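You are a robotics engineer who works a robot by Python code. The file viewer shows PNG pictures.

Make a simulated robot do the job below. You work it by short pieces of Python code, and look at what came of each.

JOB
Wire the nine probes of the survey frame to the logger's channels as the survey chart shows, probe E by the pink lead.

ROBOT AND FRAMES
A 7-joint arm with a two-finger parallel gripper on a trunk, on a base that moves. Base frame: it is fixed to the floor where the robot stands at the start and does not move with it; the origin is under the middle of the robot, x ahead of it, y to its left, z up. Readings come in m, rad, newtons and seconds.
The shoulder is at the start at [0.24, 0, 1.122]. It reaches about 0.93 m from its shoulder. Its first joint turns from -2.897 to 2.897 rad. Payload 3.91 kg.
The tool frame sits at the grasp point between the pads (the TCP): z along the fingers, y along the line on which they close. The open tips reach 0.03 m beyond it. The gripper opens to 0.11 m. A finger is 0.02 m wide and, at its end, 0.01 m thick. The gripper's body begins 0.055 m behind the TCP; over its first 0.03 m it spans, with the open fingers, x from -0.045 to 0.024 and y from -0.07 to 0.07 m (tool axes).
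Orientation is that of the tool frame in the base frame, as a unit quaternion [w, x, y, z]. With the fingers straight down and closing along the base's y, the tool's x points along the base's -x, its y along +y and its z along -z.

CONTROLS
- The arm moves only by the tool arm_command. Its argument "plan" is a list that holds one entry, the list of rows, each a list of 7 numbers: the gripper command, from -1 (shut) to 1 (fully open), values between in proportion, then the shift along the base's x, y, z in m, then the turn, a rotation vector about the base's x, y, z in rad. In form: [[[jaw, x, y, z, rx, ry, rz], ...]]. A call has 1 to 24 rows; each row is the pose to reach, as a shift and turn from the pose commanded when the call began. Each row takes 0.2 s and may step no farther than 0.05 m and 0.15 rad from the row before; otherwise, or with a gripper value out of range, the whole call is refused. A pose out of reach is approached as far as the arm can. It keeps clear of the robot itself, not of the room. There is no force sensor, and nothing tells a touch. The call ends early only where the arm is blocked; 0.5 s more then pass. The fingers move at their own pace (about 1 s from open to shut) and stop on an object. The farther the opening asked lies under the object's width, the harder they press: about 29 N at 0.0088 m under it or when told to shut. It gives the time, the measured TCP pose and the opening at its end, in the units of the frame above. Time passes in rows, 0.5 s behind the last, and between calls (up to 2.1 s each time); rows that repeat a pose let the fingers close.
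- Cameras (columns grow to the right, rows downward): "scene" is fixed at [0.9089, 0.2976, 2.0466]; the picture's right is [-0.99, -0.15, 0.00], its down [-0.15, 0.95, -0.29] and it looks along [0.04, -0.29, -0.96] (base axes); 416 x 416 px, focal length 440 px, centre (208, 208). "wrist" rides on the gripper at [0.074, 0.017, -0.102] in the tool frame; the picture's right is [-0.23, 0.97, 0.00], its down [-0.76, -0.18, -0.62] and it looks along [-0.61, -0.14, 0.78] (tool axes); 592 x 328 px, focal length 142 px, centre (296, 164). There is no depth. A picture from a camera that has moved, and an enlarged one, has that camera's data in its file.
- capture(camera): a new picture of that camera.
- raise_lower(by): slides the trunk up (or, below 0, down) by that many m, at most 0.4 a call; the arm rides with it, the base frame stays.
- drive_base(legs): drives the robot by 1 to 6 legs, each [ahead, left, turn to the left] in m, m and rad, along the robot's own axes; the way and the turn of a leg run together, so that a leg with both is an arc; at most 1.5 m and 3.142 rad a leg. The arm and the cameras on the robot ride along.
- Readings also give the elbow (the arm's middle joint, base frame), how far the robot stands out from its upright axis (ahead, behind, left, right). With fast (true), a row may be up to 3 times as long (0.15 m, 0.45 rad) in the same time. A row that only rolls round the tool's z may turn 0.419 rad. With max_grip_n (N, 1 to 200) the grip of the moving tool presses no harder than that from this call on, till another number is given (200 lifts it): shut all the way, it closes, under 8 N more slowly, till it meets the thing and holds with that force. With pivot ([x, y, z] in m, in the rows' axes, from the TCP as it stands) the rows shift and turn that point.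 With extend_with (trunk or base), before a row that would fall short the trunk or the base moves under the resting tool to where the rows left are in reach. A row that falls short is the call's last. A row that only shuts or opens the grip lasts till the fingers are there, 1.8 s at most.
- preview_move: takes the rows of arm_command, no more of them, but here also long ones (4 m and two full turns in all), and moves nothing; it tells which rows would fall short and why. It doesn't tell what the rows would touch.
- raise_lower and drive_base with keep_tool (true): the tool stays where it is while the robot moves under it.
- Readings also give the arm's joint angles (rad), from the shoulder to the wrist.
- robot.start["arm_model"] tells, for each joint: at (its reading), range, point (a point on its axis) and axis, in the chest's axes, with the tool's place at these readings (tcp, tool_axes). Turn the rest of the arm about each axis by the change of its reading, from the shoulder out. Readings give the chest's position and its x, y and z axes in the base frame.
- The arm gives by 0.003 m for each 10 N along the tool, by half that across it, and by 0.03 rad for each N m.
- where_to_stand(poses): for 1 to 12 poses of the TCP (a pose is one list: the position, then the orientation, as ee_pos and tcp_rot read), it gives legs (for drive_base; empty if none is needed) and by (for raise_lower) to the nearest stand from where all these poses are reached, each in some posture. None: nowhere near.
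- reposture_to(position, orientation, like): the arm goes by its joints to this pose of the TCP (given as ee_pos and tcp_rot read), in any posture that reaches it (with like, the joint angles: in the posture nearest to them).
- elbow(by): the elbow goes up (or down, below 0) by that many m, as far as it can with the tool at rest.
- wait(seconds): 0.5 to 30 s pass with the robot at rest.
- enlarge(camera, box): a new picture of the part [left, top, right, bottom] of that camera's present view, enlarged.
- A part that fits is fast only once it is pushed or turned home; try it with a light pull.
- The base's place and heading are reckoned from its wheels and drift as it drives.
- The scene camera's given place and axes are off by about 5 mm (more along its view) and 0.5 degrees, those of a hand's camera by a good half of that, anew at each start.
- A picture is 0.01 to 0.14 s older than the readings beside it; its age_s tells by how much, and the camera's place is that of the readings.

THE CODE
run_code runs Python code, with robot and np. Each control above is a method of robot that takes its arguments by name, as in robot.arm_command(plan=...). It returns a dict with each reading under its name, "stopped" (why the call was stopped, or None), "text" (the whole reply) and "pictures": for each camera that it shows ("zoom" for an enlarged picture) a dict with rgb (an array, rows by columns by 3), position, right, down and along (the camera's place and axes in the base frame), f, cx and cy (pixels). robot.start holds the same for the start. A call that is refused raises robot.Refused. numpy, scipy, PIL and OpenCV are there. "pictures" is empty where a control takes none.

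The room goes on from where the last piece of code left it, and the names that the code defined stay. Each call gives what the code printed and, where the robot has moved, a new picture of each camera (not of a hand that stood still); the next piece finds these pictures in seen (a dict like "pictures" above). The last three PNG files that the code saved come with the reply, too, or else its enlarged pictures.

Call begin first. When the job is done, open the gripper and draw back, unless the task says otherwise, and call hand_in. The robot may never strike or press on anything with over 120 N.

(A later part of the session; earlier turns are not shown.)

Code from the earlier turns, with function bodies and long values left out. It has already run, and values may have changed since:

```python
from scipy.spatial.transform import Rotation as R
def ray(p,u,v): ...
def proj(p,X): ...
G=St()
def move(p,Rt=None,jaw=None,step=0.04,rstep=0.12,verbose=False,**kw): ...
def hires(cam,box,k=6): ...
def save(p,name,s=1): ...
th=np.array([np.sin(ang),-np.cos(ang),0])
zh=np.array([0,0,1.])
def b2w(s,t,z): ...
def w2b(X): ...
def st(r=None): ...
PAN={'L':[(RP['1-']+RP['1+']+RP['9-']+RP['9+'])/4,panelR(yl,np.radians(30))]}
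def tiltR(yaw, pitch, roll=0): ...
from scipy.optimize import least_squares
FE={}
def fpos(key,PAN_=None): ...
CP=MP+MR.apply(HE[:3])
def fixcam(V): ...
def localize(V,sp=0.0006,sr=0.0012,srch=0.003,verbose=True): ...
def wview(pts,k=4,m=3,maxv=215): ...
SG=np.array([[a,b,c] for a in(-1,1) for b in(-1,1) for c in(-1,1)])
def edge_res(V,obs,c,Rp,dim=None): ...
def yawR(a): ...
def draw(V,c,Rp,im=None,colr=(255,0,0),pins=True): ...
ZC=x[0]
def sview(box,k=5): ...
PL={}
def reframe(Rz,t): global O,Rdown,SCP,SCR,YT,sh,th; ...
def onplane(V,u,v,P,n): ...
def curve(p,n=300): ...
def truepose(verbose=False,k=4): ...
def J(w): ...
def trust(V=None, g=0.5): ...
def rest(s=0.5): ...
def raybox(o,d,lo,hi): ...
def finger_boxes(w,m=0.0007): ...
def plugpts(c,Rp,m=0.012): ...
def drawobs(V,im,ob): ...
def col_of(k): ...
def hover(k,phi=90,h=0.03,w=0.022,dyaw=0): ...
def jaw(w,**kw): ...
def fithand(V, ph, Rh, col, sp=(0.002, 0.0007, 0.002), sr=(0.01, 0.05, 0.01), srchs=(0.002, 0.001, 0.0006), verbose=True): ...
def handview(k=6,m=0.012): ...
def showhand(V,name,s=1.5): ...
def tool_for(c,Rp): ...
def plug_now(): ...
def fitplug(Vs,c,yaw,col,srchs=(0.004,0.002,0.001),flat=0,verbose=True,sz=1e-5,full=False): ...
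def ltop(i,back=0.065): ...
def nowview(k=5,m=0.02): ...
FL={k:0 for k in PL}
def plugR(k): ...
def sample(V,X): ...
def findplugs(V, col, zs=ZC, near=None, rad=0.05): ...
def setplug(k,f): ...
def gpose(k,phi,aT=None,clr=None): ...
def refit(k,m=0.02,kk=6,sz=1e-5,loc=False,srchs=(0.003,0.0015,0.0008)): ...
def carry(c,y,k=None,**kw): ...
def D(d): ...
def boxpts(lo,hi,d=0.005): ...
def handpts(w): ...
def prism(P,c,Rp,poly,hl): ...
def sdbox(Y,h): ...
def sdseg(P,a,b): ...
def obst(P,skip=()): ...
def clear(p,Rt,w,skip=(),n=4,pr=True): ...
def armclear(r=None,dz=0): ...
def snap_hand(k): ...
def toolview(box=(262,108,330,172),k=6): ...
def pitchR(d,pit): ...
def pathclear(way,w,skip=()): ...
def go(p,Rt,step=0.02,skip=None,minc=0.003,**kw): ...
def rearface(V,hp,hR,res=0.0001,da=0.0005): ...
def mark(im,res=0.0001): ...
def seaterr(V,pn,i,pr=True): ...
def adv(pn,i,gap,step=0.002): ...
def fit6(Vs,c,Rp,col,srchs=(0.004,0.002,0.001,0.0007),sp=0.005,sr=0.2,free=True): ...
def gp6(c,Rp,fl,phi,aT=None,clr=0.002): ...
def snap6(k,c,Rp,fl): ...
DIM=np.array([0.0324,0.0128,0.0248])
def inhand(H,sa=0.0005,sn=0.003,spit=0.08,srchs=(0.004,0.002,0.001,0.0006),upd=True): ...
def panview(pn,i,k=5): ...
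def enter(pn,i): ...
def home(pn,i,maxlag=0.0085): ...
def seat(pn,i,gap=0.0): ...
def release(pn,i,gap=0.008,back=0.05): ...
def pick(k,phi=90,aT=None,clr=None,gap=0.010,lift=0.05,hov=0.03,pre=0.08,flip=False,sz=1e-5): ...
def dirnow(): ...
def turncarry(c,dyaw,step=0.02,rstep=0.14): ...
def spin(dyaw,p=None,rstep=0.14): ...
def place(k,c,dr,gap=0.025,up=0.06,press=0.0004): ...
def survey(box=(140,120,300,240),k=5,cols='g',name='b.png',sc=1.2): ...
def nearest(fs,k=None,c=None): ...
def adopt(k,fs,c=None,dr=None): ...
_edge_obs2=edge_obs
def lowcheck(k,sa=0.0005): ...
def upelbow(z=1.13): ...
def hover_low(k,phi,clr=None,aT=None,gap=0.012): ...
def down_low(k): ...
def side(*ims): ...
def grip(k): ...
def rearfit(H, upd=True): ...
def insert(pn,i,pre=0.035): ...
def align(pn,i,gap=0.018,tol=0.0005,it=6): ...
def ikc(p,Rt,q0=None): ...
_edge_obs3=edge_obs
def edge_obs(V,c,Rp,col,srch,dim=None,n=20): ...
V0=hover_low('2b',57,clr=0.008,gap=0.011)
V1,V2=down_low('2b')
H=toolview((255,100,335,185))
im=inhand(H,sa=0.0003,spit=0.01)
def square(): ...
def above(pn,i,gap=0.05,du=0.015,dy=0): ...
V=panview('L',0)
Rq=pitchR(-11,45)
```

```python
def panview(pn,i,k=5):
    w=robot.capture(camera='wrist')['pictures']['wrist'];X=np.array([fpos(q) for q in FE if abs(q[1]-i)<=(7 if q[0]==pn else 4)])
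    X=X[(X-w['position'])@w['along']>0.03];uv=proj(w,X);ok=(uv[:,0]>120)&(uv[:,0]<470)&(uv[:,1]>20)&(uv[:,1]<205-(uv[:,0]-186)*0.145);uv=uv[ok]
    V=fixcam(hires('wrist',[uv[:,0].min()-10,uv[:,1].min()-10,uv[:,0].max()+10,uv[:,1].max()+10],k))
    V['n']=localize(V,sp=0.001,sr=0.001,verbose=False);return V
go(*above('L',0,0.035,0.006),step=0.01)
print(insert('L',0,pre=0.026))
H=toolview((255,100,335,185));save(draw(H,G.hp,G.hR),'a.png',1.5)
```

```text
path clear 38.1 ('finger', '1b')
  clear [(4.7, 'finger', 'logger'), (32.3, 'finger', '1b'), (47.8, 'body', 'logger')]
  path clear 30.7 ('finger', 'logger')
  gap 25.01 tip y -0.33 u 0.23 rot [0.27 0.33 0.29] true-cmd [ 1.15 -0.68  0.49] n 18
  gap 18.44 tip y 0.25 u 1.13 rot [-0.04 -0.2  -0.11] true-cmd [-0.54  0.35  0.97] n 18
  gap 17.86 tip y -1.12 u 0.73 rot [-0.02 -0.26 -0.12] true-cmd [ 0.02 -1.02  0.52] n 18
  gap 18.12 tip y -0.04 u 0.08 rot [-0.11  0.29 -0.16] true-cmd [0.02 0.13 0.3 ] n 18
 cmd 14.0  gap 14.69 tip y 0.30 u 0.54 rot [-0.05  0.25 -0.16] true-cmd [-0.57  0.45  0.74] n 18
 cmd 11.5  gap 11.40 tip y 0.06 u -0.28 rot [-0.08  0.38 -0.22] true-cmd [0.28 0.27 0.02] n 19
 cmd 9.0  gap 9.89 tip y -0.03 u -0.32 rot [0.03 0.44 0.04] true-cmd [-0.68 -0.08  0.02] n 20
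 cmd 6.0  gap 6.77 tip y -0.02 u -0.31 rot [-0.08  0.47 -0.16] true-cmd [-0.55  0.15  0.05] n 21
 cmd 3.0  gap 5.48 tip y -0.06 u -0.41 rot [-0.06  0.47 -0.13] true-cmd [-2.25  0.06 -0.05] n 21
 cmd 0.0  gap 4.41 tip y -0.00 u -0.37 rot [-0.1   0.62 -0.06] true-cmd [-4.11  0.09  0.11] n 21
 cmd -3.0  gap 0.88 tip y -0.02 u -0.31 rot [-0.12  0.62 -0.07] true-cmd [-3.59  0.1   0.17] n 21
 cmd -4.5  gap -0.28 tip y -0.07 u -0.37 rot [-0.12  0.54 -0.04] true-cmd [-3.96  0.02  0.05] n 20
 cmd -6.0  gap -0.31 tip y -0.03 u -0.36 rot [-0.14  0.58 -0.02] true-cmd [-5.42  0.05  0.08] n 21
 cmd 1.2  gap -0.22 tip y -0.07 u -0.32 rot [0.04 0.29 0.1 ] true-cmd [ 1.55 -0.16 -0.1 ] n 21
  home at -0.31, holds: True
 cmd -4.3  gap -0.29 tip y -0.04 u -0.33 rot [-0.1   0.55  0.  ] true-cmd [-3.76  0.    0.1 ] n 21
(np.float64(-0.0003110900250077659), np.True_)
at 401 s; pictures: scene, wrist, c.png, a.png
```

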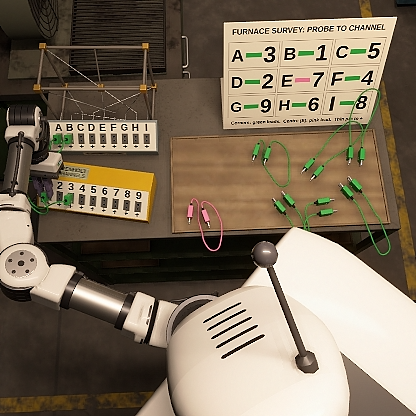

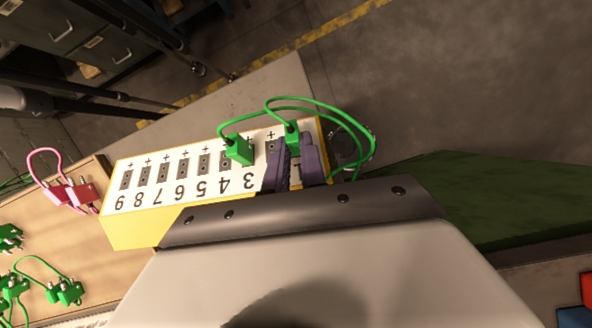

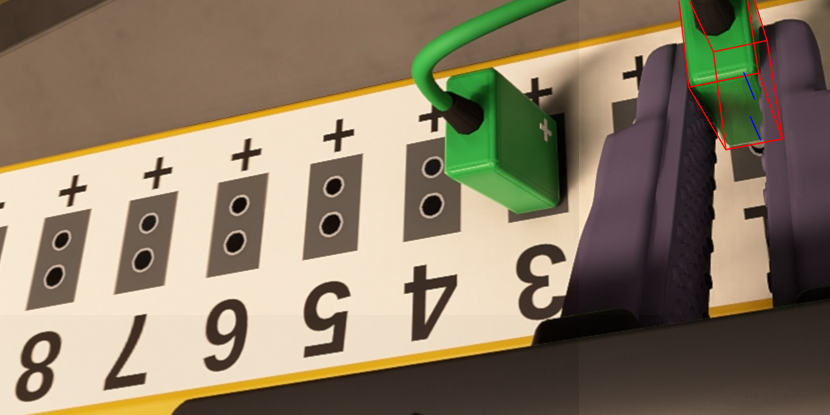

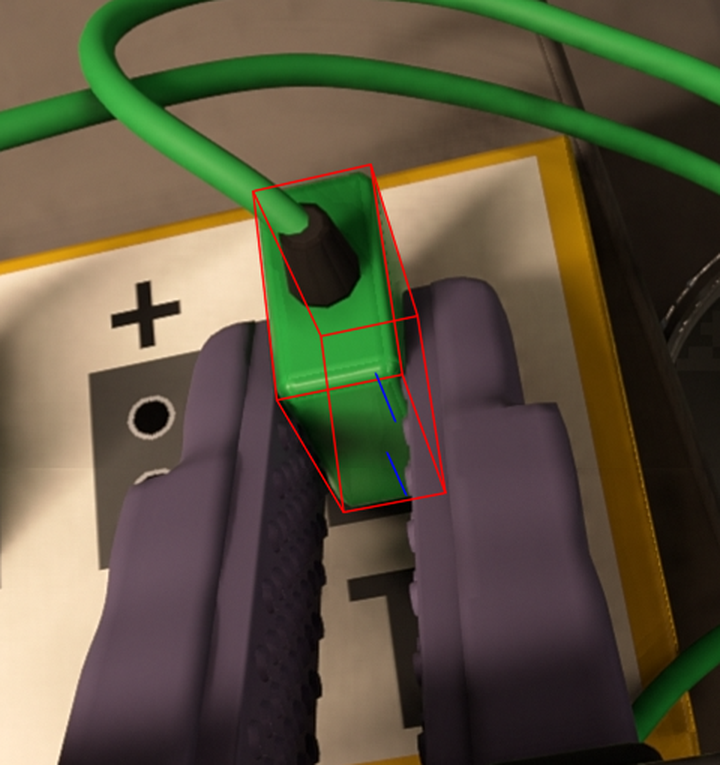

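```python
release('L',0,gap=0.01,back=0.07)
go(b2w(0.80,0.14,1.14),tiltR(0,0),skip=(),step=0.04);move(b2w(0.55,0.14,1.12),tiltR(0,0))
fs=survey((235,125,345,215),6,name='b.png',sc=1.5);adopt('4a',fs);adopt('4b',fs)
move(b2w(0.37,0.20,1.03),tiltR(-20,0));rest();save(wview(plugpts(PL['4a'][0],plugR('4a'),0.06),5),'a.png')
save(sview([10,110,170,250],4),'c.png',1.2)
```

```text
path clear 11.0 ('finger', 'logger')
  path clear 35.7 ('finger', '1b')
  path clear 57.1 ('finger', '2b')
  found [0.3536 0.2261 0.9251] dir 158 flat 0 inl 63 iou 0.74 [249.  44.]
  found [0.3227 0.2171 0.9251] dir 158 flat 0 inl 54 iou 0.77 [249. 155.]
  found [0.2121 0.177  0.9251] dir 136 flat 0 inl 51 iou 0.74 [209. 105.]
  found [0.1864 0.1582 0.9251] dir 135 flat 0 inl 36 iou 0.76 [249. 185.]
  found [0.2792 0.0769 0.9251] dir 34 flat 0 inl 58 iou 0.88 [90. 96.]
  found [0.1879 0.0682 0.9251] dir -84 flat 0 inl 37 iou 0.74 [ 85. 115.]
  found [0.3054 0.059  0.9251] dir 33 flat 0 inl 53 iou 0.87 [ 88. 106.]
  found [0.1845 0.0366 0.9251] dir -84 flat 0 inl 33 iou 0.7 [ 87. 129.]
4a [0.3536 0.2261 0.9251] 158 0
4b [0.3227 0.2171 0.9251] 158 0
at 411 s; pictures: scene, wrist, b.png, a.png, c.png
```

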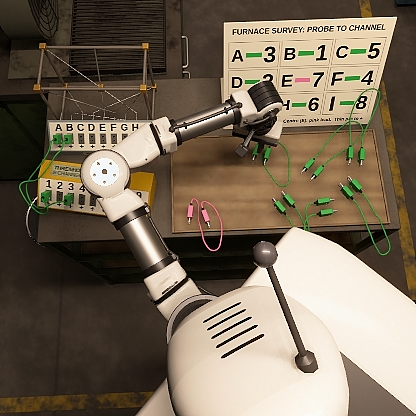

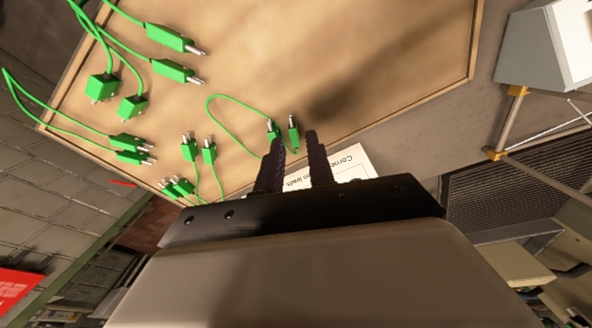

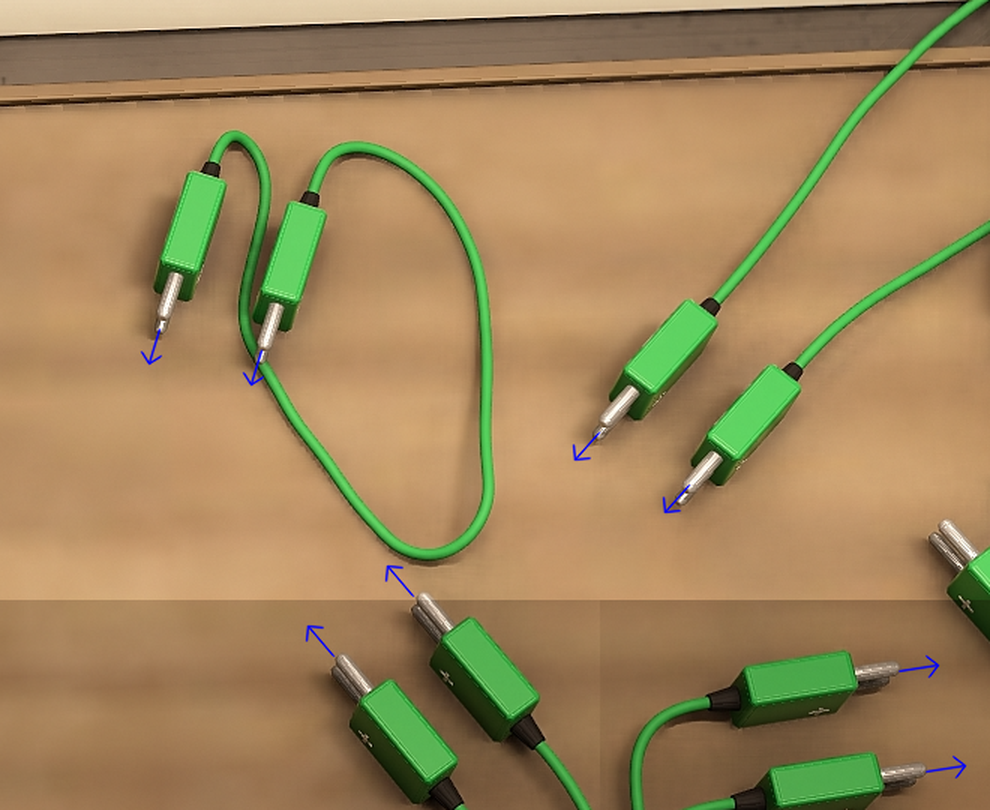

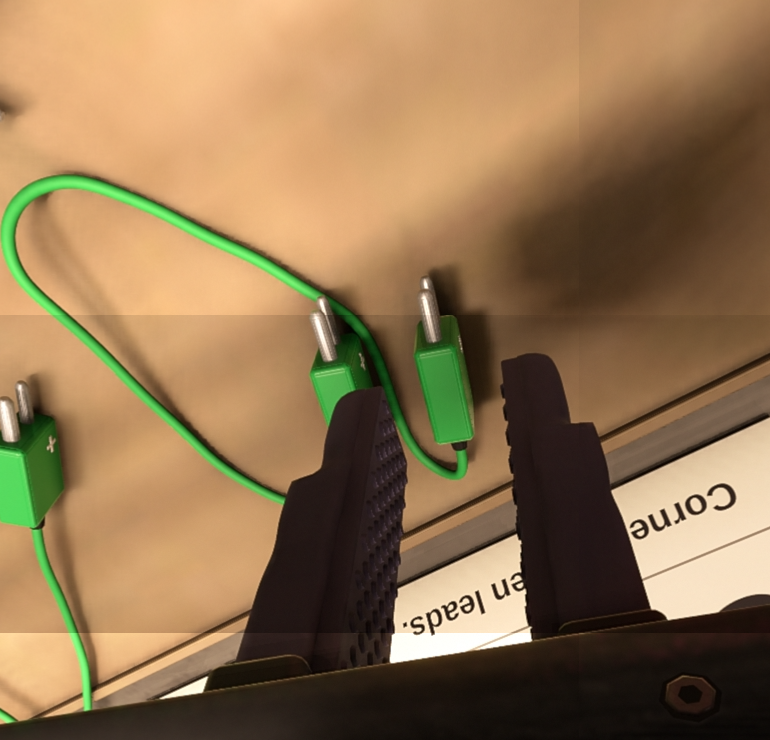

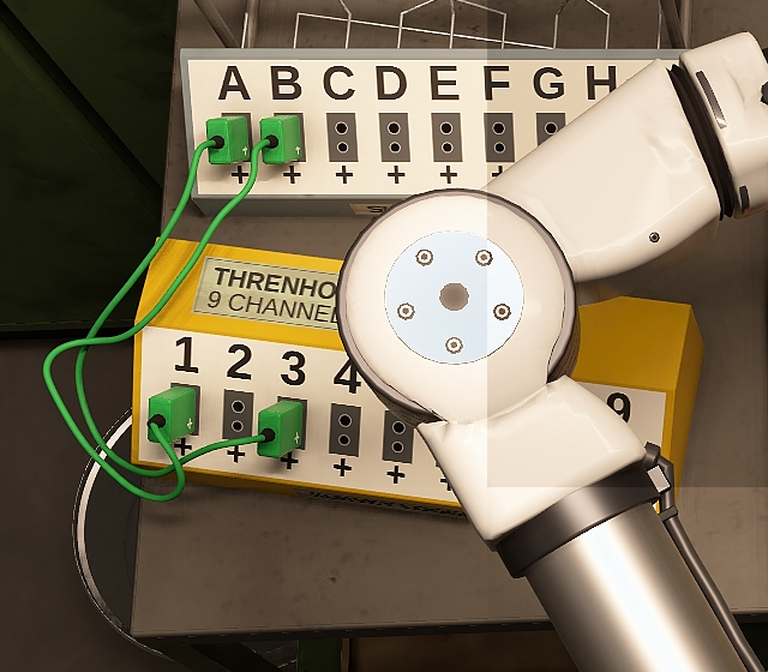

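```python
def refit(k,m=0.02,kk=6,sz=1e-5,srchs=(0.005,0.003,0.0015,0.0008)):
    c,y=PL[k];V=wview(plugpts(c,plugR(k),m),kk);trust(V,0.8)
    c2,y2,inl=fitplug([V],c,y,col_of(k),srchs=srchs,flat=FL[k],sz=sz,full=True)
    print('  refit d',np.round((w2b(c2)-w2b(c))*1000,1),round(np.degrees(y2-y),1))
    V['inl']=inl if inl>0.6*len(V['ob']) else 0;V['im']=drawobs(V,draw(V,c2,yawR(y2)*R.from_rotvec([FL[k]*np.pi/2,0,0])),V['ob'])
    if V['inl']>=15: PL[k]=(c2,y2)
    return V
PL['4b']=(b2w(0.3238,0.2142,ZC),D(158))
V=pick('4a',90,aT=0.002,clr=0.009,gap=0.007,flip=True,lift=0.04,pre=0.06);save(V['im'],'c.png')
turncarry(b2w(0.45,0.21,0.97),-100);turncarry(b2w(0.545,0.245,0.95),-60)
V=place('4a',b2w(0.545,0.245,ZC),10,gap=0.035,up=0.08);save(V['im'],'a.png')
spin(170,b2w(0.62,0.12,1.10));rest();fs=survey()
```

```text
clear [(5.7, 'finger', '4b'), (9.0, 'finger', 'tray'), (14.7, 'finger', 'bench')]
plug [0.3535 0.2249 0.9251] dir 158.0 n 35 inl 35 med 0.09
  refit d [-0.1 -1.2 -0. ] -0.3
  width 0.0118
  dir now 58 q [0.002, 1.682, 1.569, 1.897, -1.676, -1.532, 1.03]
  dir now -2 q [-0.129, 1.632, 1.585, 1.778, -1.63, -1.55, 2.327]
plug [0.5418 0.2479 0.9251] dir 4.7 n 8 inl 8 med 0.03
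  refit d [-3.2  2.9  0. ] -5.3
  found [0.5308 0.2558 0.9191] dir 58 flat 1 inl 63 iou 0.94 [113. 119.]
  found [0.3662 0.2203 0.9251] dir -111 flat 0 inl 65 iou 0.9 [111.  94.]
  found [0.2792 0.0769 0.9251] dir 34 flat 0 inl 59 iou 0.87 [ 85. 139.]
  found [0.3054 0.0591 0.9251] dir 33 flat 0 inl 53 iou 0.84 [ 85. 124.]
at 438 s; pictures: scene, wrist, c.png, a.png, b.png
```

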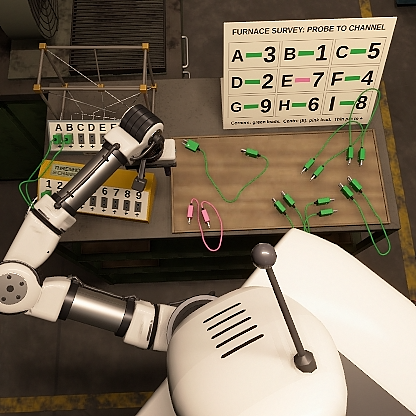

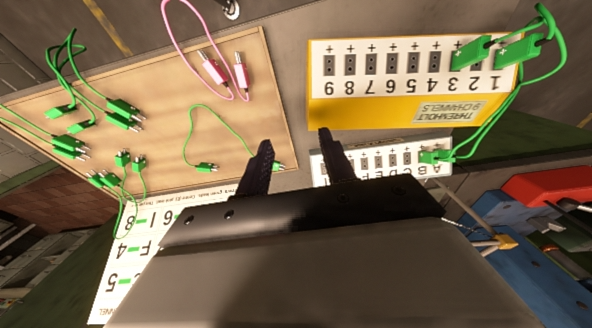

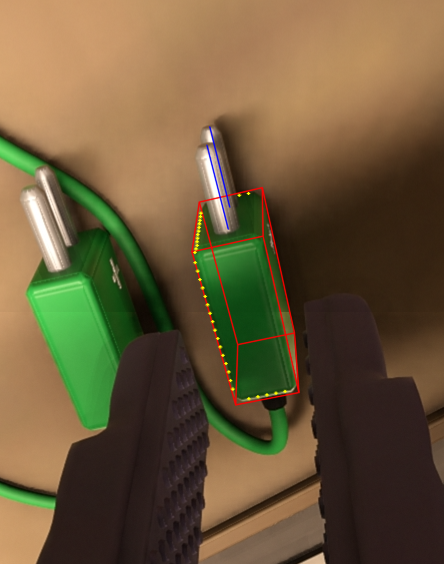

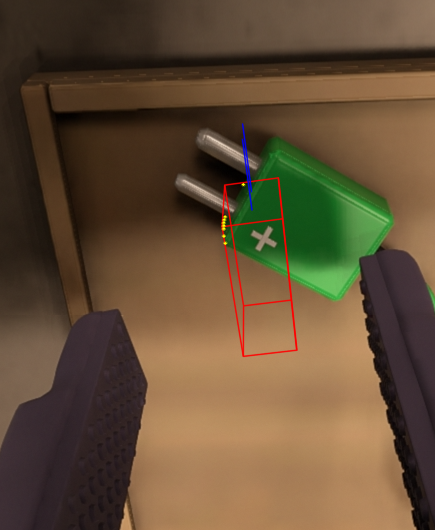

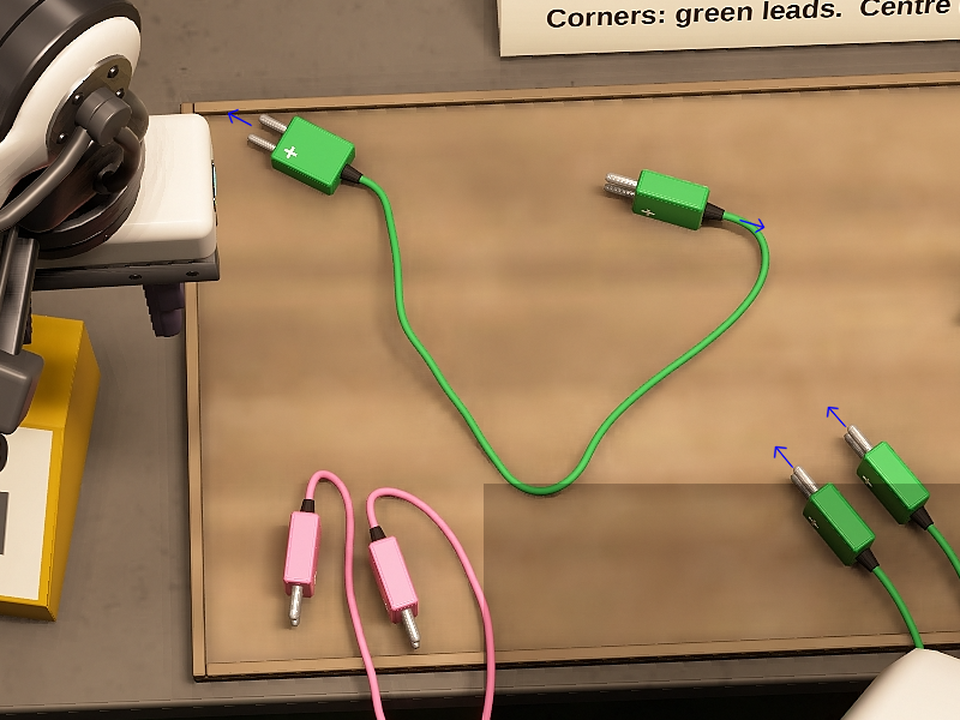

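```python
adopt('4a',fs,dr=58);adopt('4b',fs,c=b2w(0.366,0.22,ZC),dr=69)
for phi in(36,40,44):
  for aT,clr in((0.002,0.002),(-0.004,0.002)):
    print(phi,aT,clr);clear(*gpose('4a',phi,aT,clr),0.031,('4a',));p3,R3=gp6(*seat('F',3),1,phi,aT,clr);clear(p3,R3,0.033,('4a',))
ikc(*gpose('4a',40,0,0.002),[0.08,1.75,1.96,2.2,-0.7,-1.77,-2.26]);ikc(p3,R3,[-0.4,1.7,1.5,1.3,-1.7,-1.6,-1.3])
```

```text
4a [0.5308 0.2558 0.9191] 58 1
  (direction flipped)
4b [0.3662 0.2203 0.9251] 69 0
36 0.002 0.002
  clear [(2.2, 'finger', 'tray'), (3.8, 'finger', 'rim'), (7.9, 'finger', 'bench'), (12.3, 'cam', 'tray')]
  clear [(8.1, 'finger', 'fpanel'), (8.8, 'body', 'logger'), (15.6, 'body', '1a'), (19.3, 'finger', '2a')]
36 -0.004 0.002
  clear [(2.2, 'finger', 'tray'), (6.7, 'finger', 'rim'), (7.9, 'finger', 'bench'), (12.3, 'cam', 'tray')]
  clear [(14.0, 'body', 'logger'), (14.1, 'finger', 'fpanel'), (21.6, 'body', '1a'), (22.2, 'finger', '2a')]
40 0.002 0.002
  clear [(2.1, 'finger', 'tray'), (4.0, 'finger', 'rim'), (7.8, 'finger', 'bench'), (23.2, 'cam', 'tray')]
  clear [(4.4, 'body', 'logger'), (7.6, 'finger', 'fpanel'), (9.6, 'body', '1a'), (16.6, 'finger', '2a')]
40 -0.004 0.002
  clear [(2.1, 'finger', 'tray'), (6.8, 'finger', 'rim'), (7.8, 'finger', 'bench'), (23.2, 'cam', 'tray')]
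  clear [(9.6, 'body', 'logger'), (13.6, 'finger', 'fpanel'), (15.5, 'body', '1a'), (19.6, 'finger', '2a')]
44 0.002 0.002
  clear [(2.1, 'finger', 'tray'), (4.1, 'finger', 'rim'), (7.8, 'finger', 'bench'), (33.0, 'cam', 'tray')]
  clear [(0.7, 'body', 'logger'), (5.3, 'body', '1a'), (7.0, 'finger', 'fpanel'), (13.7, 'finger', '2a')]
44 -0.004 0.002
  clear [(2.1, 'finger', 'tray'), (6.8, 'finger', 'rim'), (7.8, 'finger', 'bench'), (33.0, 'cam', 'tray')]
  clear [(5.1, 'body', 'logger'), (9.9, 'body', '1a'), (13.0, 'finger', 'fpanel'), (17.2, 'finger', '2a')]
   ik [ 0.18  1.64  1.86  1.98 -0.92 -1.91 -2.35] 0.0 [0.71 0.05 1.18]
   ik [-0.53  1.31  1.29  1.14 -2.09 -1.53 -1.08] 0.0001 [ 0.85 -0.14  1.08]
at 438 s; pictures: none, as the robot has not moved
```

```python
move(b2w(0.56,0.18,1.08),tiltR(30,20))
V0=hover_low('4a',37,clr=0.002,aT=-0.002,gap=0.008);V1,V2=down_low('4a');save(side(V0['im'],V1['im'],V2['im']),'a.png',1.1);st()
grip('4a');move(*tool_for(G.p+G.R.apply(G.hp)+zh*0.05-th*0.03,yawR(np.radians(-20))*G.R*G.hR));rest()
H=toolview((255,100,335,185));im=inhand(H,sa=0.0003,spit=0.01,upd=False);save(im,'b.png',2);print(G.hp)
```

```text
clear [(2.2, 'finger', 'tray'), (5.0, 'finger', 'rim'), (7.9, 'finger', 'bench'), (15.3, 'cam', 'tray')]
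  path clear 68.2 ('finger', 'chart')
  arm clear [(88, '4b'), (102, 'tray'), (108, 'bench')] elbow [0.687  0.0424 1.2778]
  path clear 28.5 ('finger', 'rim')
in hand: d mm [-0.37 -0.24 -0.96] deg [0.01 0.56 0.04] n 41 inl 41
  arm clear [(89, '4b'), (102, 'tray'), (108, 'bench')] elbow [0.6806 0.0542 1.2433]
  path clear 10.9 ('finger', 'rim')
in hand: d mm [0.09 0.59 0.64] deg [-0.01  0.22 -0.01] n 9 inl 9
  path clear 2.2 ('finger', 'tray')
in hand: d mm [ 0.05  0.2  -0.03] deg [-0.    0.07 -0.01] n 17 inl 16
tcp b [0.5083 0.2406 0.9399] elbow b [0.6755 0.0577 1.2241] q [0.264, 1.77, 1.997, 1.972, -1.009, -1.836, -2.475] w 0.033 chest z 1.1664
  width 0.0239
in hand: d mm [ 0.03  0.85 -0.22] deg [ 0.02 -0.07  0.  ] n 7 inl 7
[0.0009 0.     0.0343]
at 452 s; pictures: scene, wrist, a.png, b.png
```

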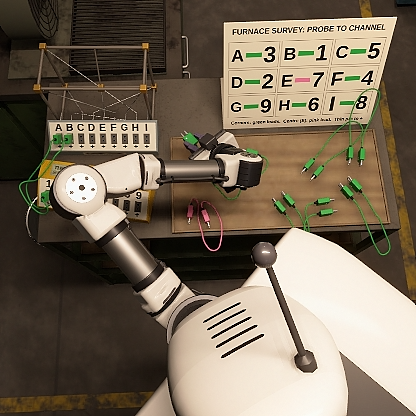

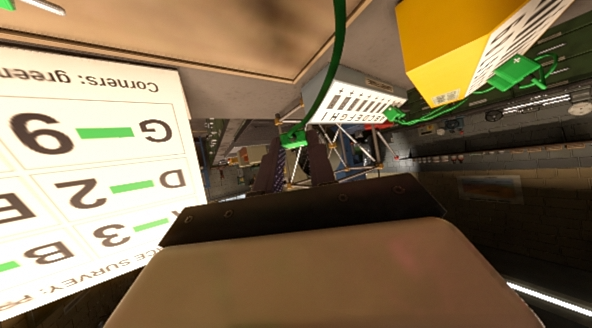

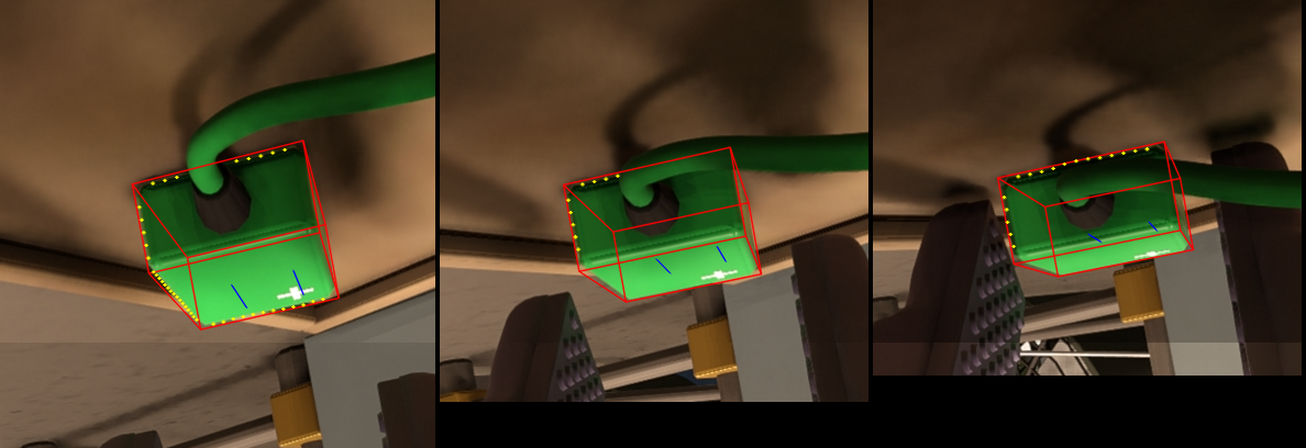

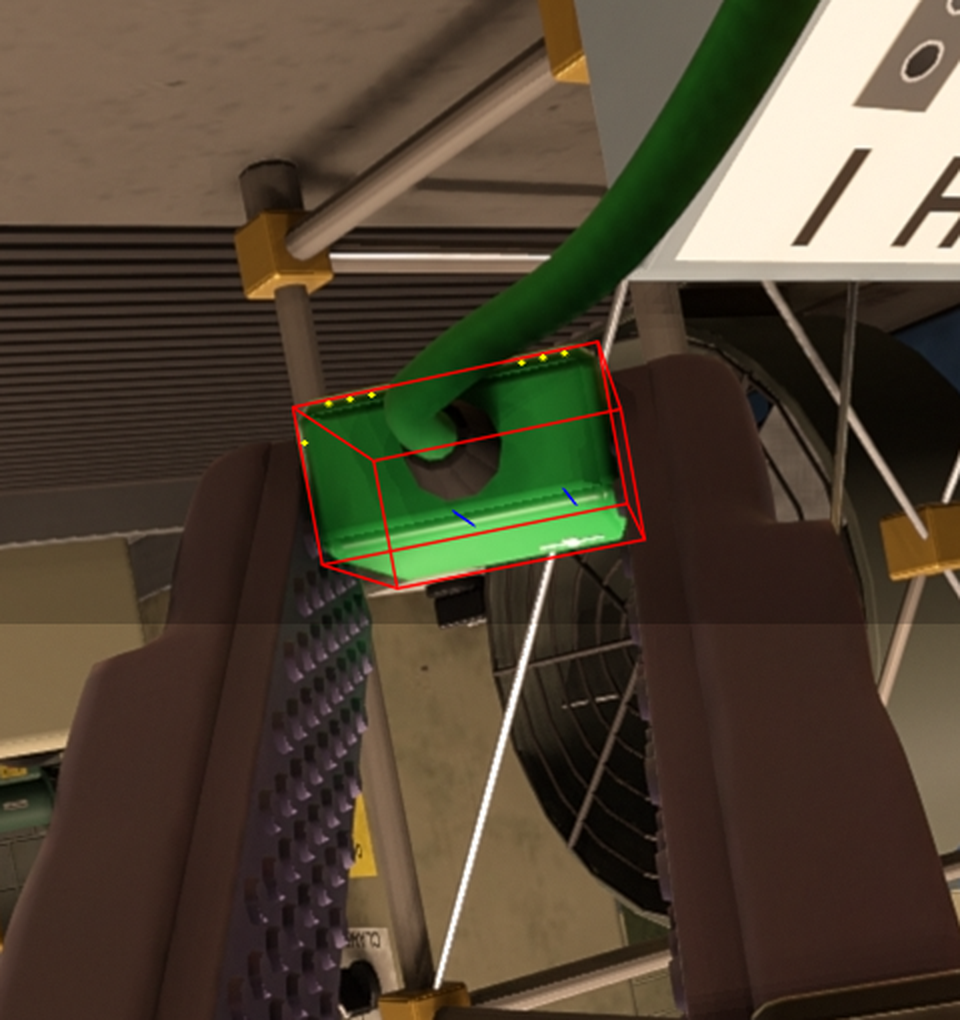

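```python
inhand(H,sa=0.0003,spit=0.01);square()
Rs=seat('F',3)[1];pT,RT=tool_for(*seat('F',3,0.06));rv=(RT*G.R.inv()).as_rotvec();print(np.degrees(rv))
R0_=G.R
def blend(c,f_): 
    Rt=R.from_rotvec(rv*f_)*R0_;return c-Rt.apply(G.hp),Rt
go(*blend(b2w(0.56,0.21,1.03),0.6),step=0.015);armclear()
go(*blend(b2w(0.64,0.21,1.04),1.0),step=0.01);rest();armclear();fs=survey((140,120,300,240),name='a.png')
go(*tool_for(*seat('F',3,0.065)),step=0.008);rest();armclear();fs=survey((90,120,250,240),name='b.png')
```

```text
in hand: d mm [ 0.03  0.85 -0.22] deg [ 0.02 -0.07  0.  ] n 7 inl 7
[ 1.2694 90.1673 13.7633]
  path clear 82.1 ('finger', 'logger')
  arm clear [(201, 'frame'), (209, 'logger'), (211, '1b')] elbow [ 0.8595 -0.1376  1.1908]
  path clear 59.5 ('finger', 'logger')
  arm clear [(138, '1b'), (160, '2b'), (169, 'logger')] elbow [ 0.8712 -0.2066  1.0846]
  found [0.6547 0.2655 0.9251] dir -10 flat 0 inl 29 iou 0.7 [ 93. 126.]
  found [0.3953 0.2095 0.9251] dir 5 flat 0 inl 40 iou 0.73 [104. 167.]
  found [0.2792 0.0769 0.9251] dir 34 flat 0 inl 60 iou 0.88 [ 86. 136.]
  found [0.3054 0.0591 0.9251] dir 33 flat 0 inl 58 iou 0.87 [ 83. 126.]
  path clear 42.9 ('finger', 'logger')
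  arm clear [(123, '2b'), (135, '1b'), (155, 'frame')] elbow [ 0.8698 -0.1871  1.0949]
  found [0.5138 0.1944 0.9251] dir -12 flat 0 inl 32 iou 0.8 [ 56. 186.]
at 462 s; pictures: scene, wrist, a.png, b.png
```

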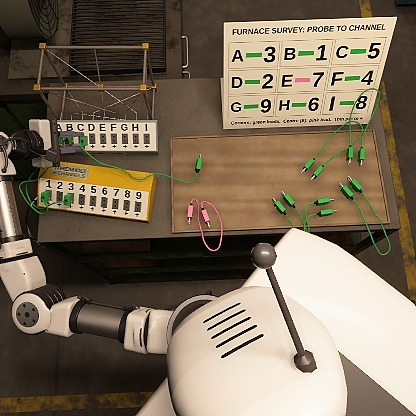

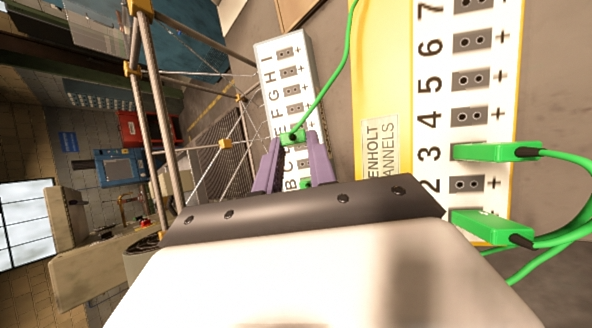

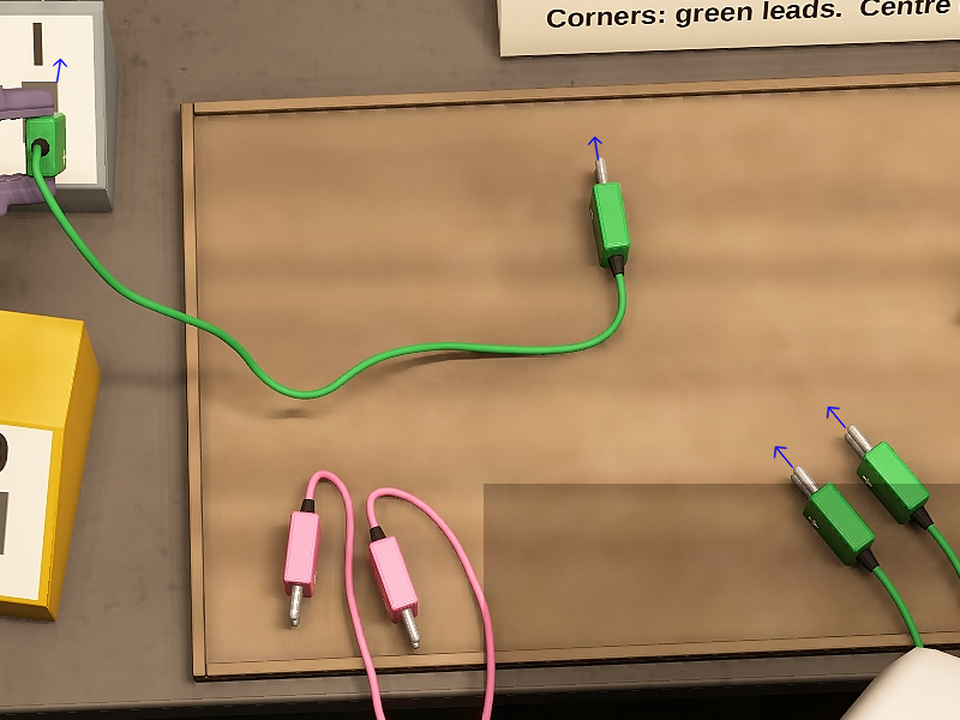

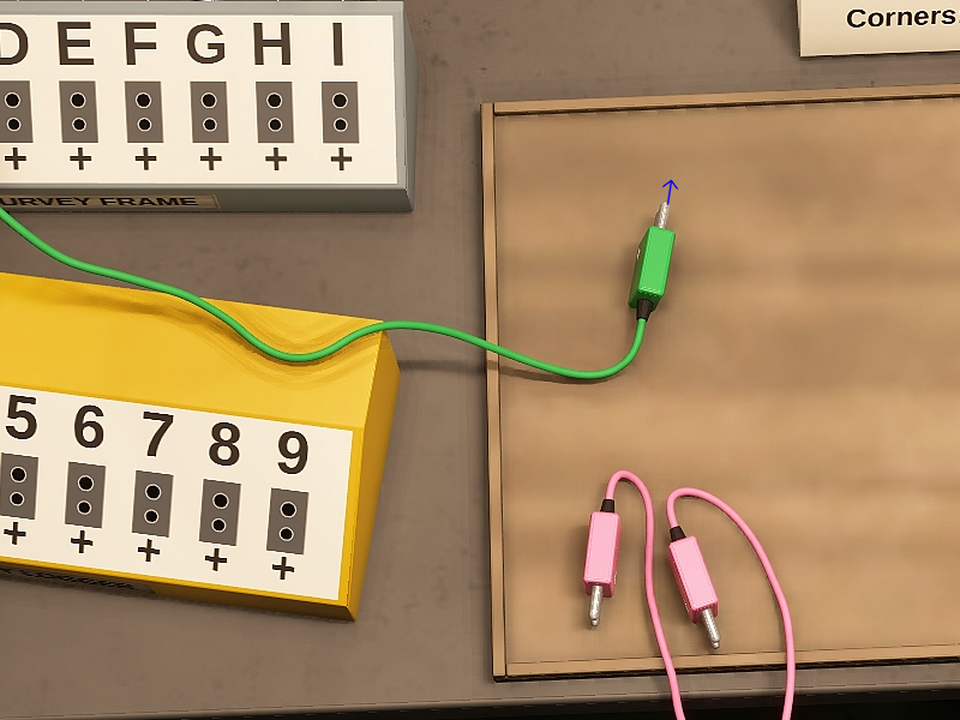

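```python
upelbow(1.15);armclear(dz=-0.06)
print(insert('F',3));armclear()
H=toolview((255,100,335,185));save(draw(H,G.hp,G.hR),'a.png',1.2)
release('F',3,gap=0.008,back=0.06)
go(b2w(0.80,0.19,1.12),R.from_rotvec((tiltR(40,0)*G.R.inv()).as_rotvec()*0.6)*G.R,skip=(),step=0.03);go(b2w(0.74,0.14,1.14),tiltR(0,0),skip=(),step=0.04);rest()
fs=survey((140,120,260,240))
```

```text
arm clear [(84, '2b'), (103, 'logger'), (106, '1b')] elbow [ 0.879  -0.2002  1.1671]
  clear [(12.2, 'body', 'logger'), (13.0, 'finger', 'fpanel'), (18.4, 'finger', '2a')]
  path clear 33.0 ('finger', 'logger')
  gap 34.52 tip y 0.46 u 0.41 rot [ 0.25 -0.01 -0.35] true-cmd [0.6  0.82 0.48] n 19
  gap 18.24 tip y -0.26 u 0.36 rot [-0.15 -0.05 -0.01] true-cmd [-0.24 -0.24  0.25] n 18
 cmd 14.0  gap 14.38 tip y 0.29 u -0.28 rot [-0.16 -0.04 -0.02] true-cmd [-0.37  0.3  -0.38] n 18
 cmd 11.5  gap 11.68 tip y 0.36 u -0.09 rot [-0.19 -0.15 -0.03] true-cmd [-0.17  0.39 -0.32] n 17
 cmd 9.0  gap 10.57 tip y 0.37 u -0.10 rot [-0.19 -0.13 -0.1 ] true-cmd [-1.53  0.47 -0.3 ] n 17
 cmd 6.0  gap 7.32 tip y 0.39 u 0.05 rot [-0.23 -0.11 -0.14] true-cmd [-1.27  0.53 -0.14] n 18
 cmd 3.0  gap 6.26 tip y 0.42 u 0.06 rot [-0.24 -0.13 -0.13] true-cmd [-3.21  0.55 -0.15] n 18
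 cmd 0.0  gap 4.85 tip y 0.40 u 0.01 rot [-0.25 -0.19 -0.17] true-cmd [-4.79  0.58 -0.27] n 18
 cmd -3.0  gap 0.96 tip y 0.38 u 0.03 rot [-0.17 -0.1  -0.41] true-cmd [-3.81  0.79 -0.13] n 17
 cmd -4.5  gap 0.40 tip y 0.39 u 0.06 rot [-0.19 -0.19 -0.38] true-cmd [-4.77  0.77 -0.21] n 17
 cmd -6.0  gap 0.01 tip y 0.39 u 0.06 rot [-0.18 -0.28 -0.41] true-cmd [-5.86  0.81 -0.29] n 17
 cmd -7.5  gap -0.02 tip y 0.38 u 0.06 rot [-0.14 -0.22 -0.48] true-cmd [-7.31  0.86 -0.21] n 17
 cmd 1.5  gap 0.07 tip y 0.44 u 0.02 rot [-0.24 -0.12  0.01] true-cmd [ 1.41  0.43 -0.19] n 17
  home at -0.02, holds: True
 cmd -4.0  gap 0.11 tip y 0.43 u 0.03 rot [-0.22 -0.22 -0.12] true-cmd [-4.08  0.55 -0.27] n 17
(np.float64(-1.6697721373152188e-05), np.True_)
  arm clear [(91, '2b'), (107, 'logger'), (110, '1b')] elbow [ 0.868  -0.1689  1.1386]
  path clear 18.2 ('body', 'logger')
  path clear 29.3 ('finger', 'logger')
  path clear 41.4 ('finger', 'logger')
  path clear 109.5 ('finger', 'logger')
  found [0.5237 0.1972 0.9251] dir -28 flat 0 inl 58 iou 0.85 [ 77. 199.]
at 483 s; pictures: scene, wrist, c.png, a.png, b.png
```

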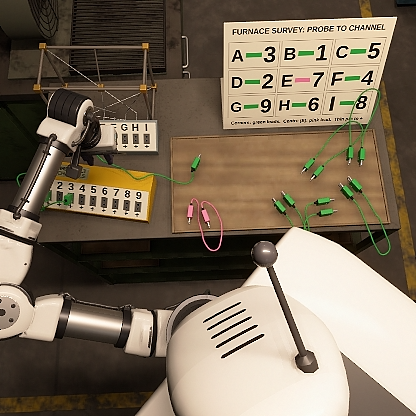

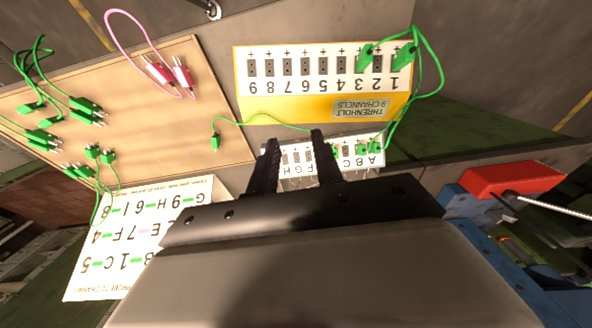

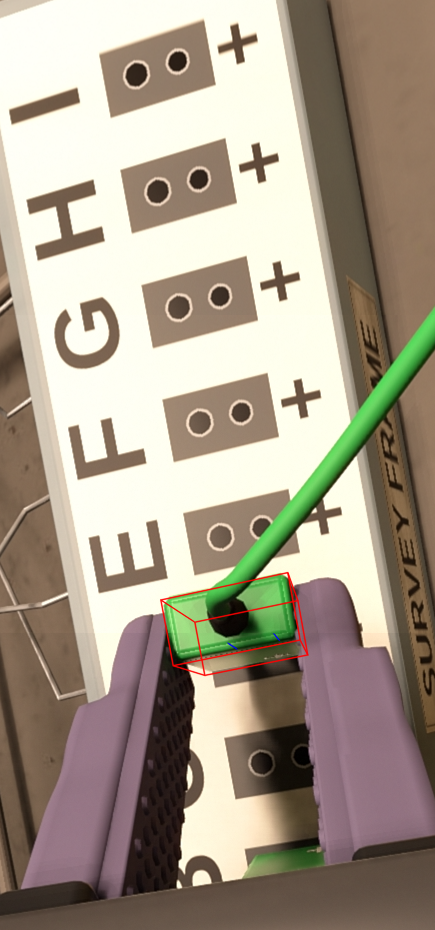

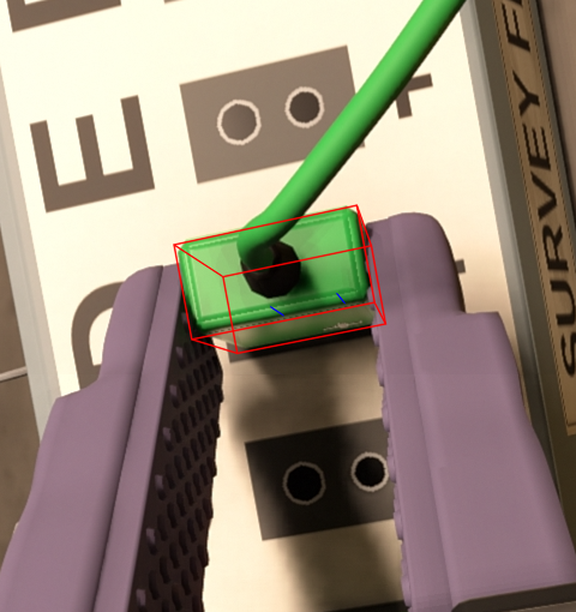

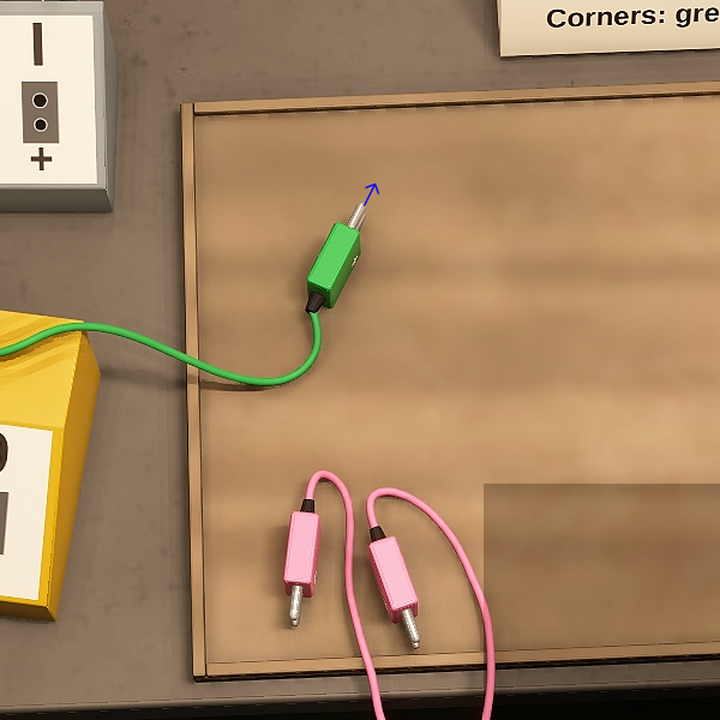

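```python
adopt('4b',fs,c=b2w(0.52,0.197,ZC),dr=-28)
for phi in(44,48): clear(*gpose('4b',phi,clr=0.005),0.025,('4b',));p3,R3=gp6(*seat('L',1),0,phi,clr=0.005);clear(p3,R3,0.018,('4b',))
move(b2w(0.62,0.14,1.10),tiltR(-20,15))
V0=hover_low('4b',47);V1,V2=down_low('4b');save(side(V0['im'],V1['im'],V2['im']),'a.png',1.1);st()
grip('4b');go(*tool_for(b2w(0.58,0.19,1.05),pitchR(-20,25)),step=0.03);rest()
H=toolview((255,100,335,185));im=inhand(H,sa=0.0003,spit=0.01,upd=False);save(im,'b.png',2);print(G.hp)
```

```text
4b [0.5237 0.1972 0.9251] -28 0
  clear [(5.1, 'finger', 'tray'), (10.8, 'finger', 'bench'), (17.6, 'cam', 'logger'), (22.4, 'body', 'logger')]
  clear [(4.4, 'finger', '1b'), (4.4, 'finger', '2b'), (4.7, 'finger', 'logger'), (53.4, 'finger', 'bench')]
  clear [(5.1, 'finger', 'tray'), (10.8, 'finger', 'bench'), (20.6, 'cam', 'logger'), (25.0, 'body', 'logger')]
  clear [(4.4, 'finger', '2b'), (4.4, 'finger', '1b'), (4.7, 'finger', 'logger'), (52.9, 'finger', 'bench')]
  clear [(5.1, 'finger', 'tray'), (10.8, 'finger', 'bench'), (19.5, 'cam', 'logger'), (24.4, 'body', 'logger')]
  path clear 70.5 ('finger', '4b')
  arm clear [(88, 'logger'), (117, '3a'), (130, 'rim')] elbow [ 0.8728 -0.1766  1.1901]
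  path clear 34.3 ('cam', 'logger')
in hand: d mm [-0.31 -0.87 -0.89] deg [-0.02 -0.02 -0.41] n 37 inl 37
  arm clear [(88, 'logger'), (116, '3a'), (129, 'rim')] elbow [ 0.871  -0.1735  1.1494]
  path clear 15.1 ('finger', 'tray')
in hand: d mm [-0.18  0.55  0.76] deg [ 0.01 -0.05  0.06] n 36 inl 36
  path clear 5.1 ('finger', 'tray')
in hand: d mm [0.2  0.66 0.28] deg [ 0.01 -0.02 -0.07] n 35 inl 35
tcp b [0.5311 0.1818 0.9478] elbow b [ 0.8705 -0.1779  1.131 ] q [-0.627, 1.478, 1.768, 2.367, -0.958, -0.846, -0.621] w 0.0249 chest z 1.1701
  width 0.0119
  path clear 71.4 ('cam', 'logger')
in hand: d mm [0.05 0.51 0.57] deg [0.05 0.12 0.09] n 13 inl 13
[0.0029 0.     0.0274]
at 496 s; pictures: scene, wrist, a.png, b.png
```

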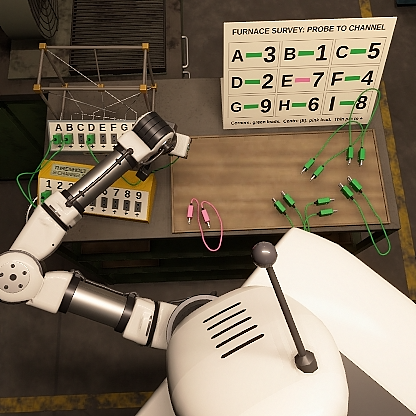

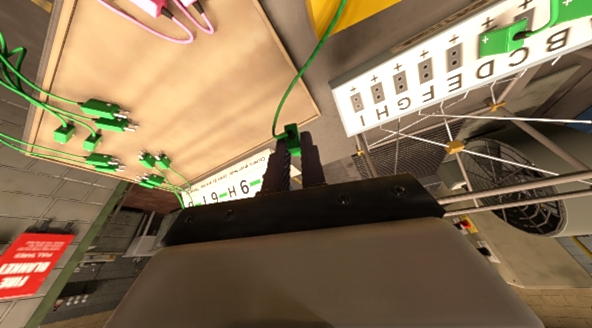

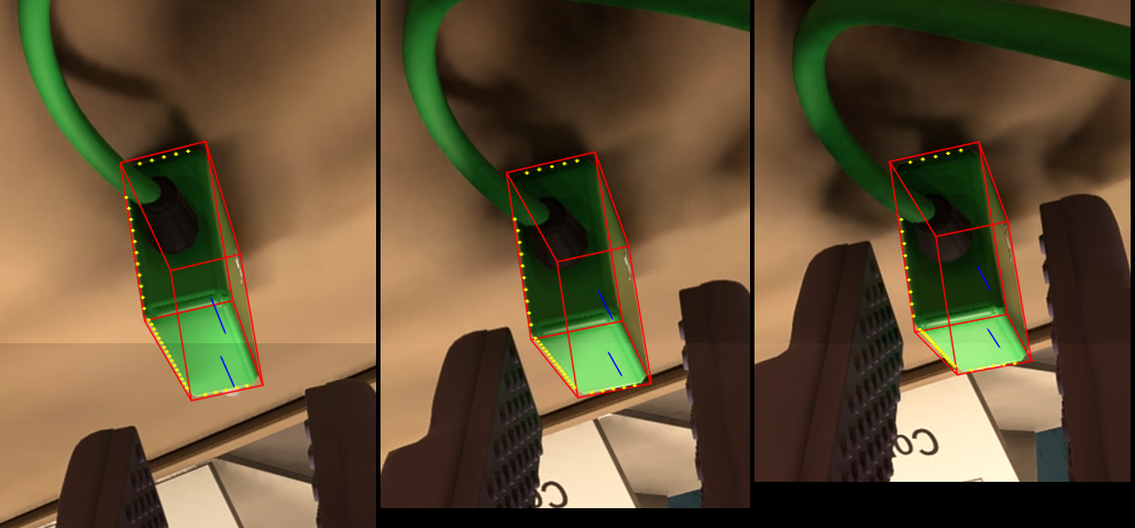

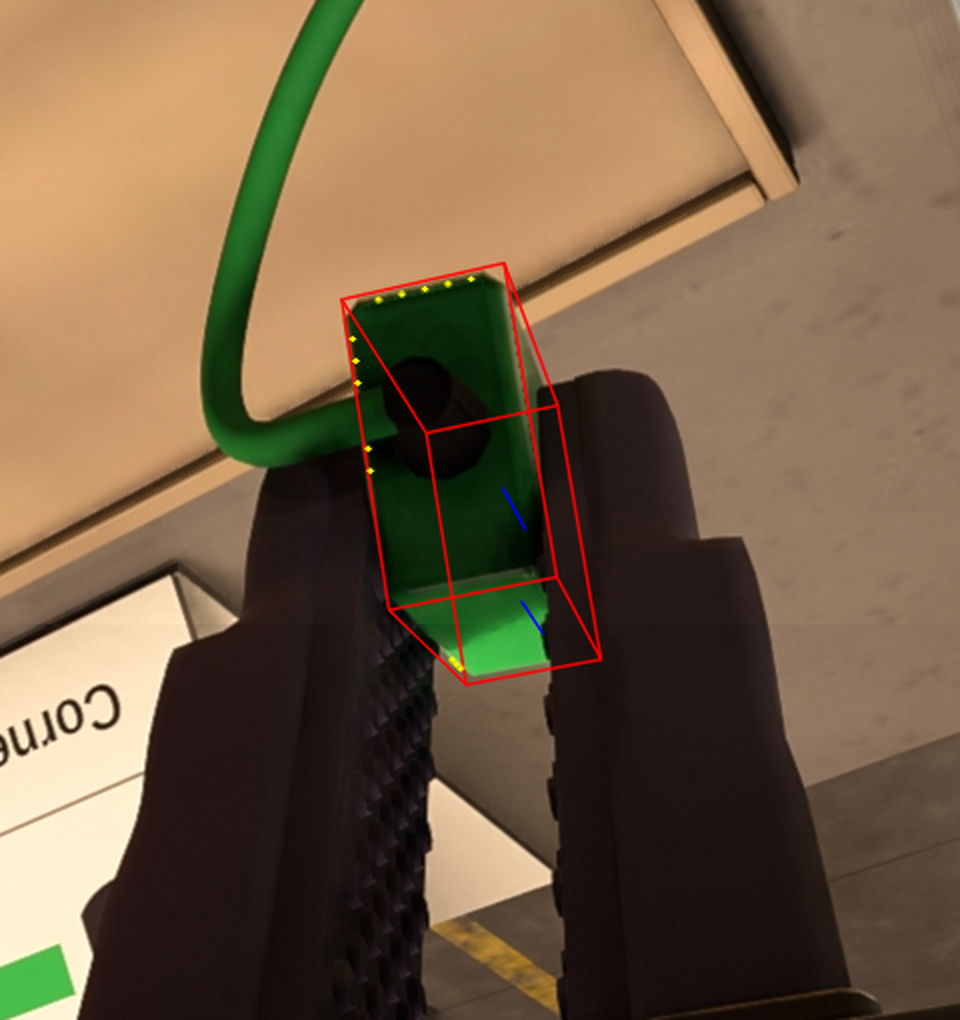

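```python
def inhand(H,sa=0.0004,sn=0.003,spit=0.008,srchs=(0.003,0.0015,0.0008),upd=True):
    square();fl=FL[G.k];col=col_of(G.k);Rf=R.from_rotvec([fl*np.pi/2,0,0]);Rv=G.hR*Rf.inv();x=np.zeros(4)
    def pose(x): return G.hp+Rv.apply([x[0],0,x[1]]),Rv*R.from_rotvec([0,x[2],0])*Rf
    for srch in srchs:
        c,Rp=pose(x);ob=_edge_obs2(H,c,Rp,col,srch,None,40);v=Rp.inv().apply(CP-c);keep=[]
        for o in ob:
            s1,s2=SG[o[0]],SG[o[1]];d=v-(s1+s2)/2*DIM/2;d/=np.linalg.norm(d)
            if max(d[j]*s1[j] for j in range(3) if s1[j]==s2[j])>0.15: keep.append(o)
        f=lambda x: np.concatenate([(edge_res(H,keep,*pose(x))+x[3])/(srch*0.3),x[:3]/[sa,sn,spit],[(x[3]-0.0002)/0.00015]])
        s=least_squares(f,x,loss='cauchy',x_scale=[1e-3,1e-3,0.03,1e-3]);x=s.x
    print('  in hand: a %.2f up %.2f pitch %.2f deg, edge bias %.2f'%(x[0]*1e3,x[1]*1e3,np.degrees(x[2]),x[3]*1e3),len(keep))
    H['ob']=keep;im=drawobs(H,draw(H,*pose(x)),keep)
    if upd: G.hp,G.hR=pose(x)
    return im
im=inhand(H);save(im,'a.png',1.3)
Rq=pitchR(-11,45)
go(*tool_for(b2w(0.75,0.14,1.10),Rq),step=0.03)
go(*tool_for(b2w(0.92,0.10,1.10),Rq),step=0.03)
go(*tool_for(b2w(1.03,0.09,1.09),Rq),step=0.02);rest()
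go(*tool_for(b2w(0.95,0.08,1.09),Rq),step=0.02)
go(*above('L',1,0.065,0.015),step=0.015);rest();save(sview([0,110,160,250],4),'b.png',1.3)
save(fixcam(hires('wrist',[180,60,420,200],4)),'c.png',1.2)
```

```text
in hand: a 0.22 up 0.31 pitch -0.90 deg, edge bias 0.32 30
  path clear 81.6 ('finger', 'logger')
  path clear 104.2 ('finger', '2b')
  path clear 101.8 ('finger', '2b')
  path clear 95.3 ('finger', '2b')
  path clear 33.0 ('finger', '1b')
at 505 s; pictures: scene, wrist, a.png, b.png, c.png
```

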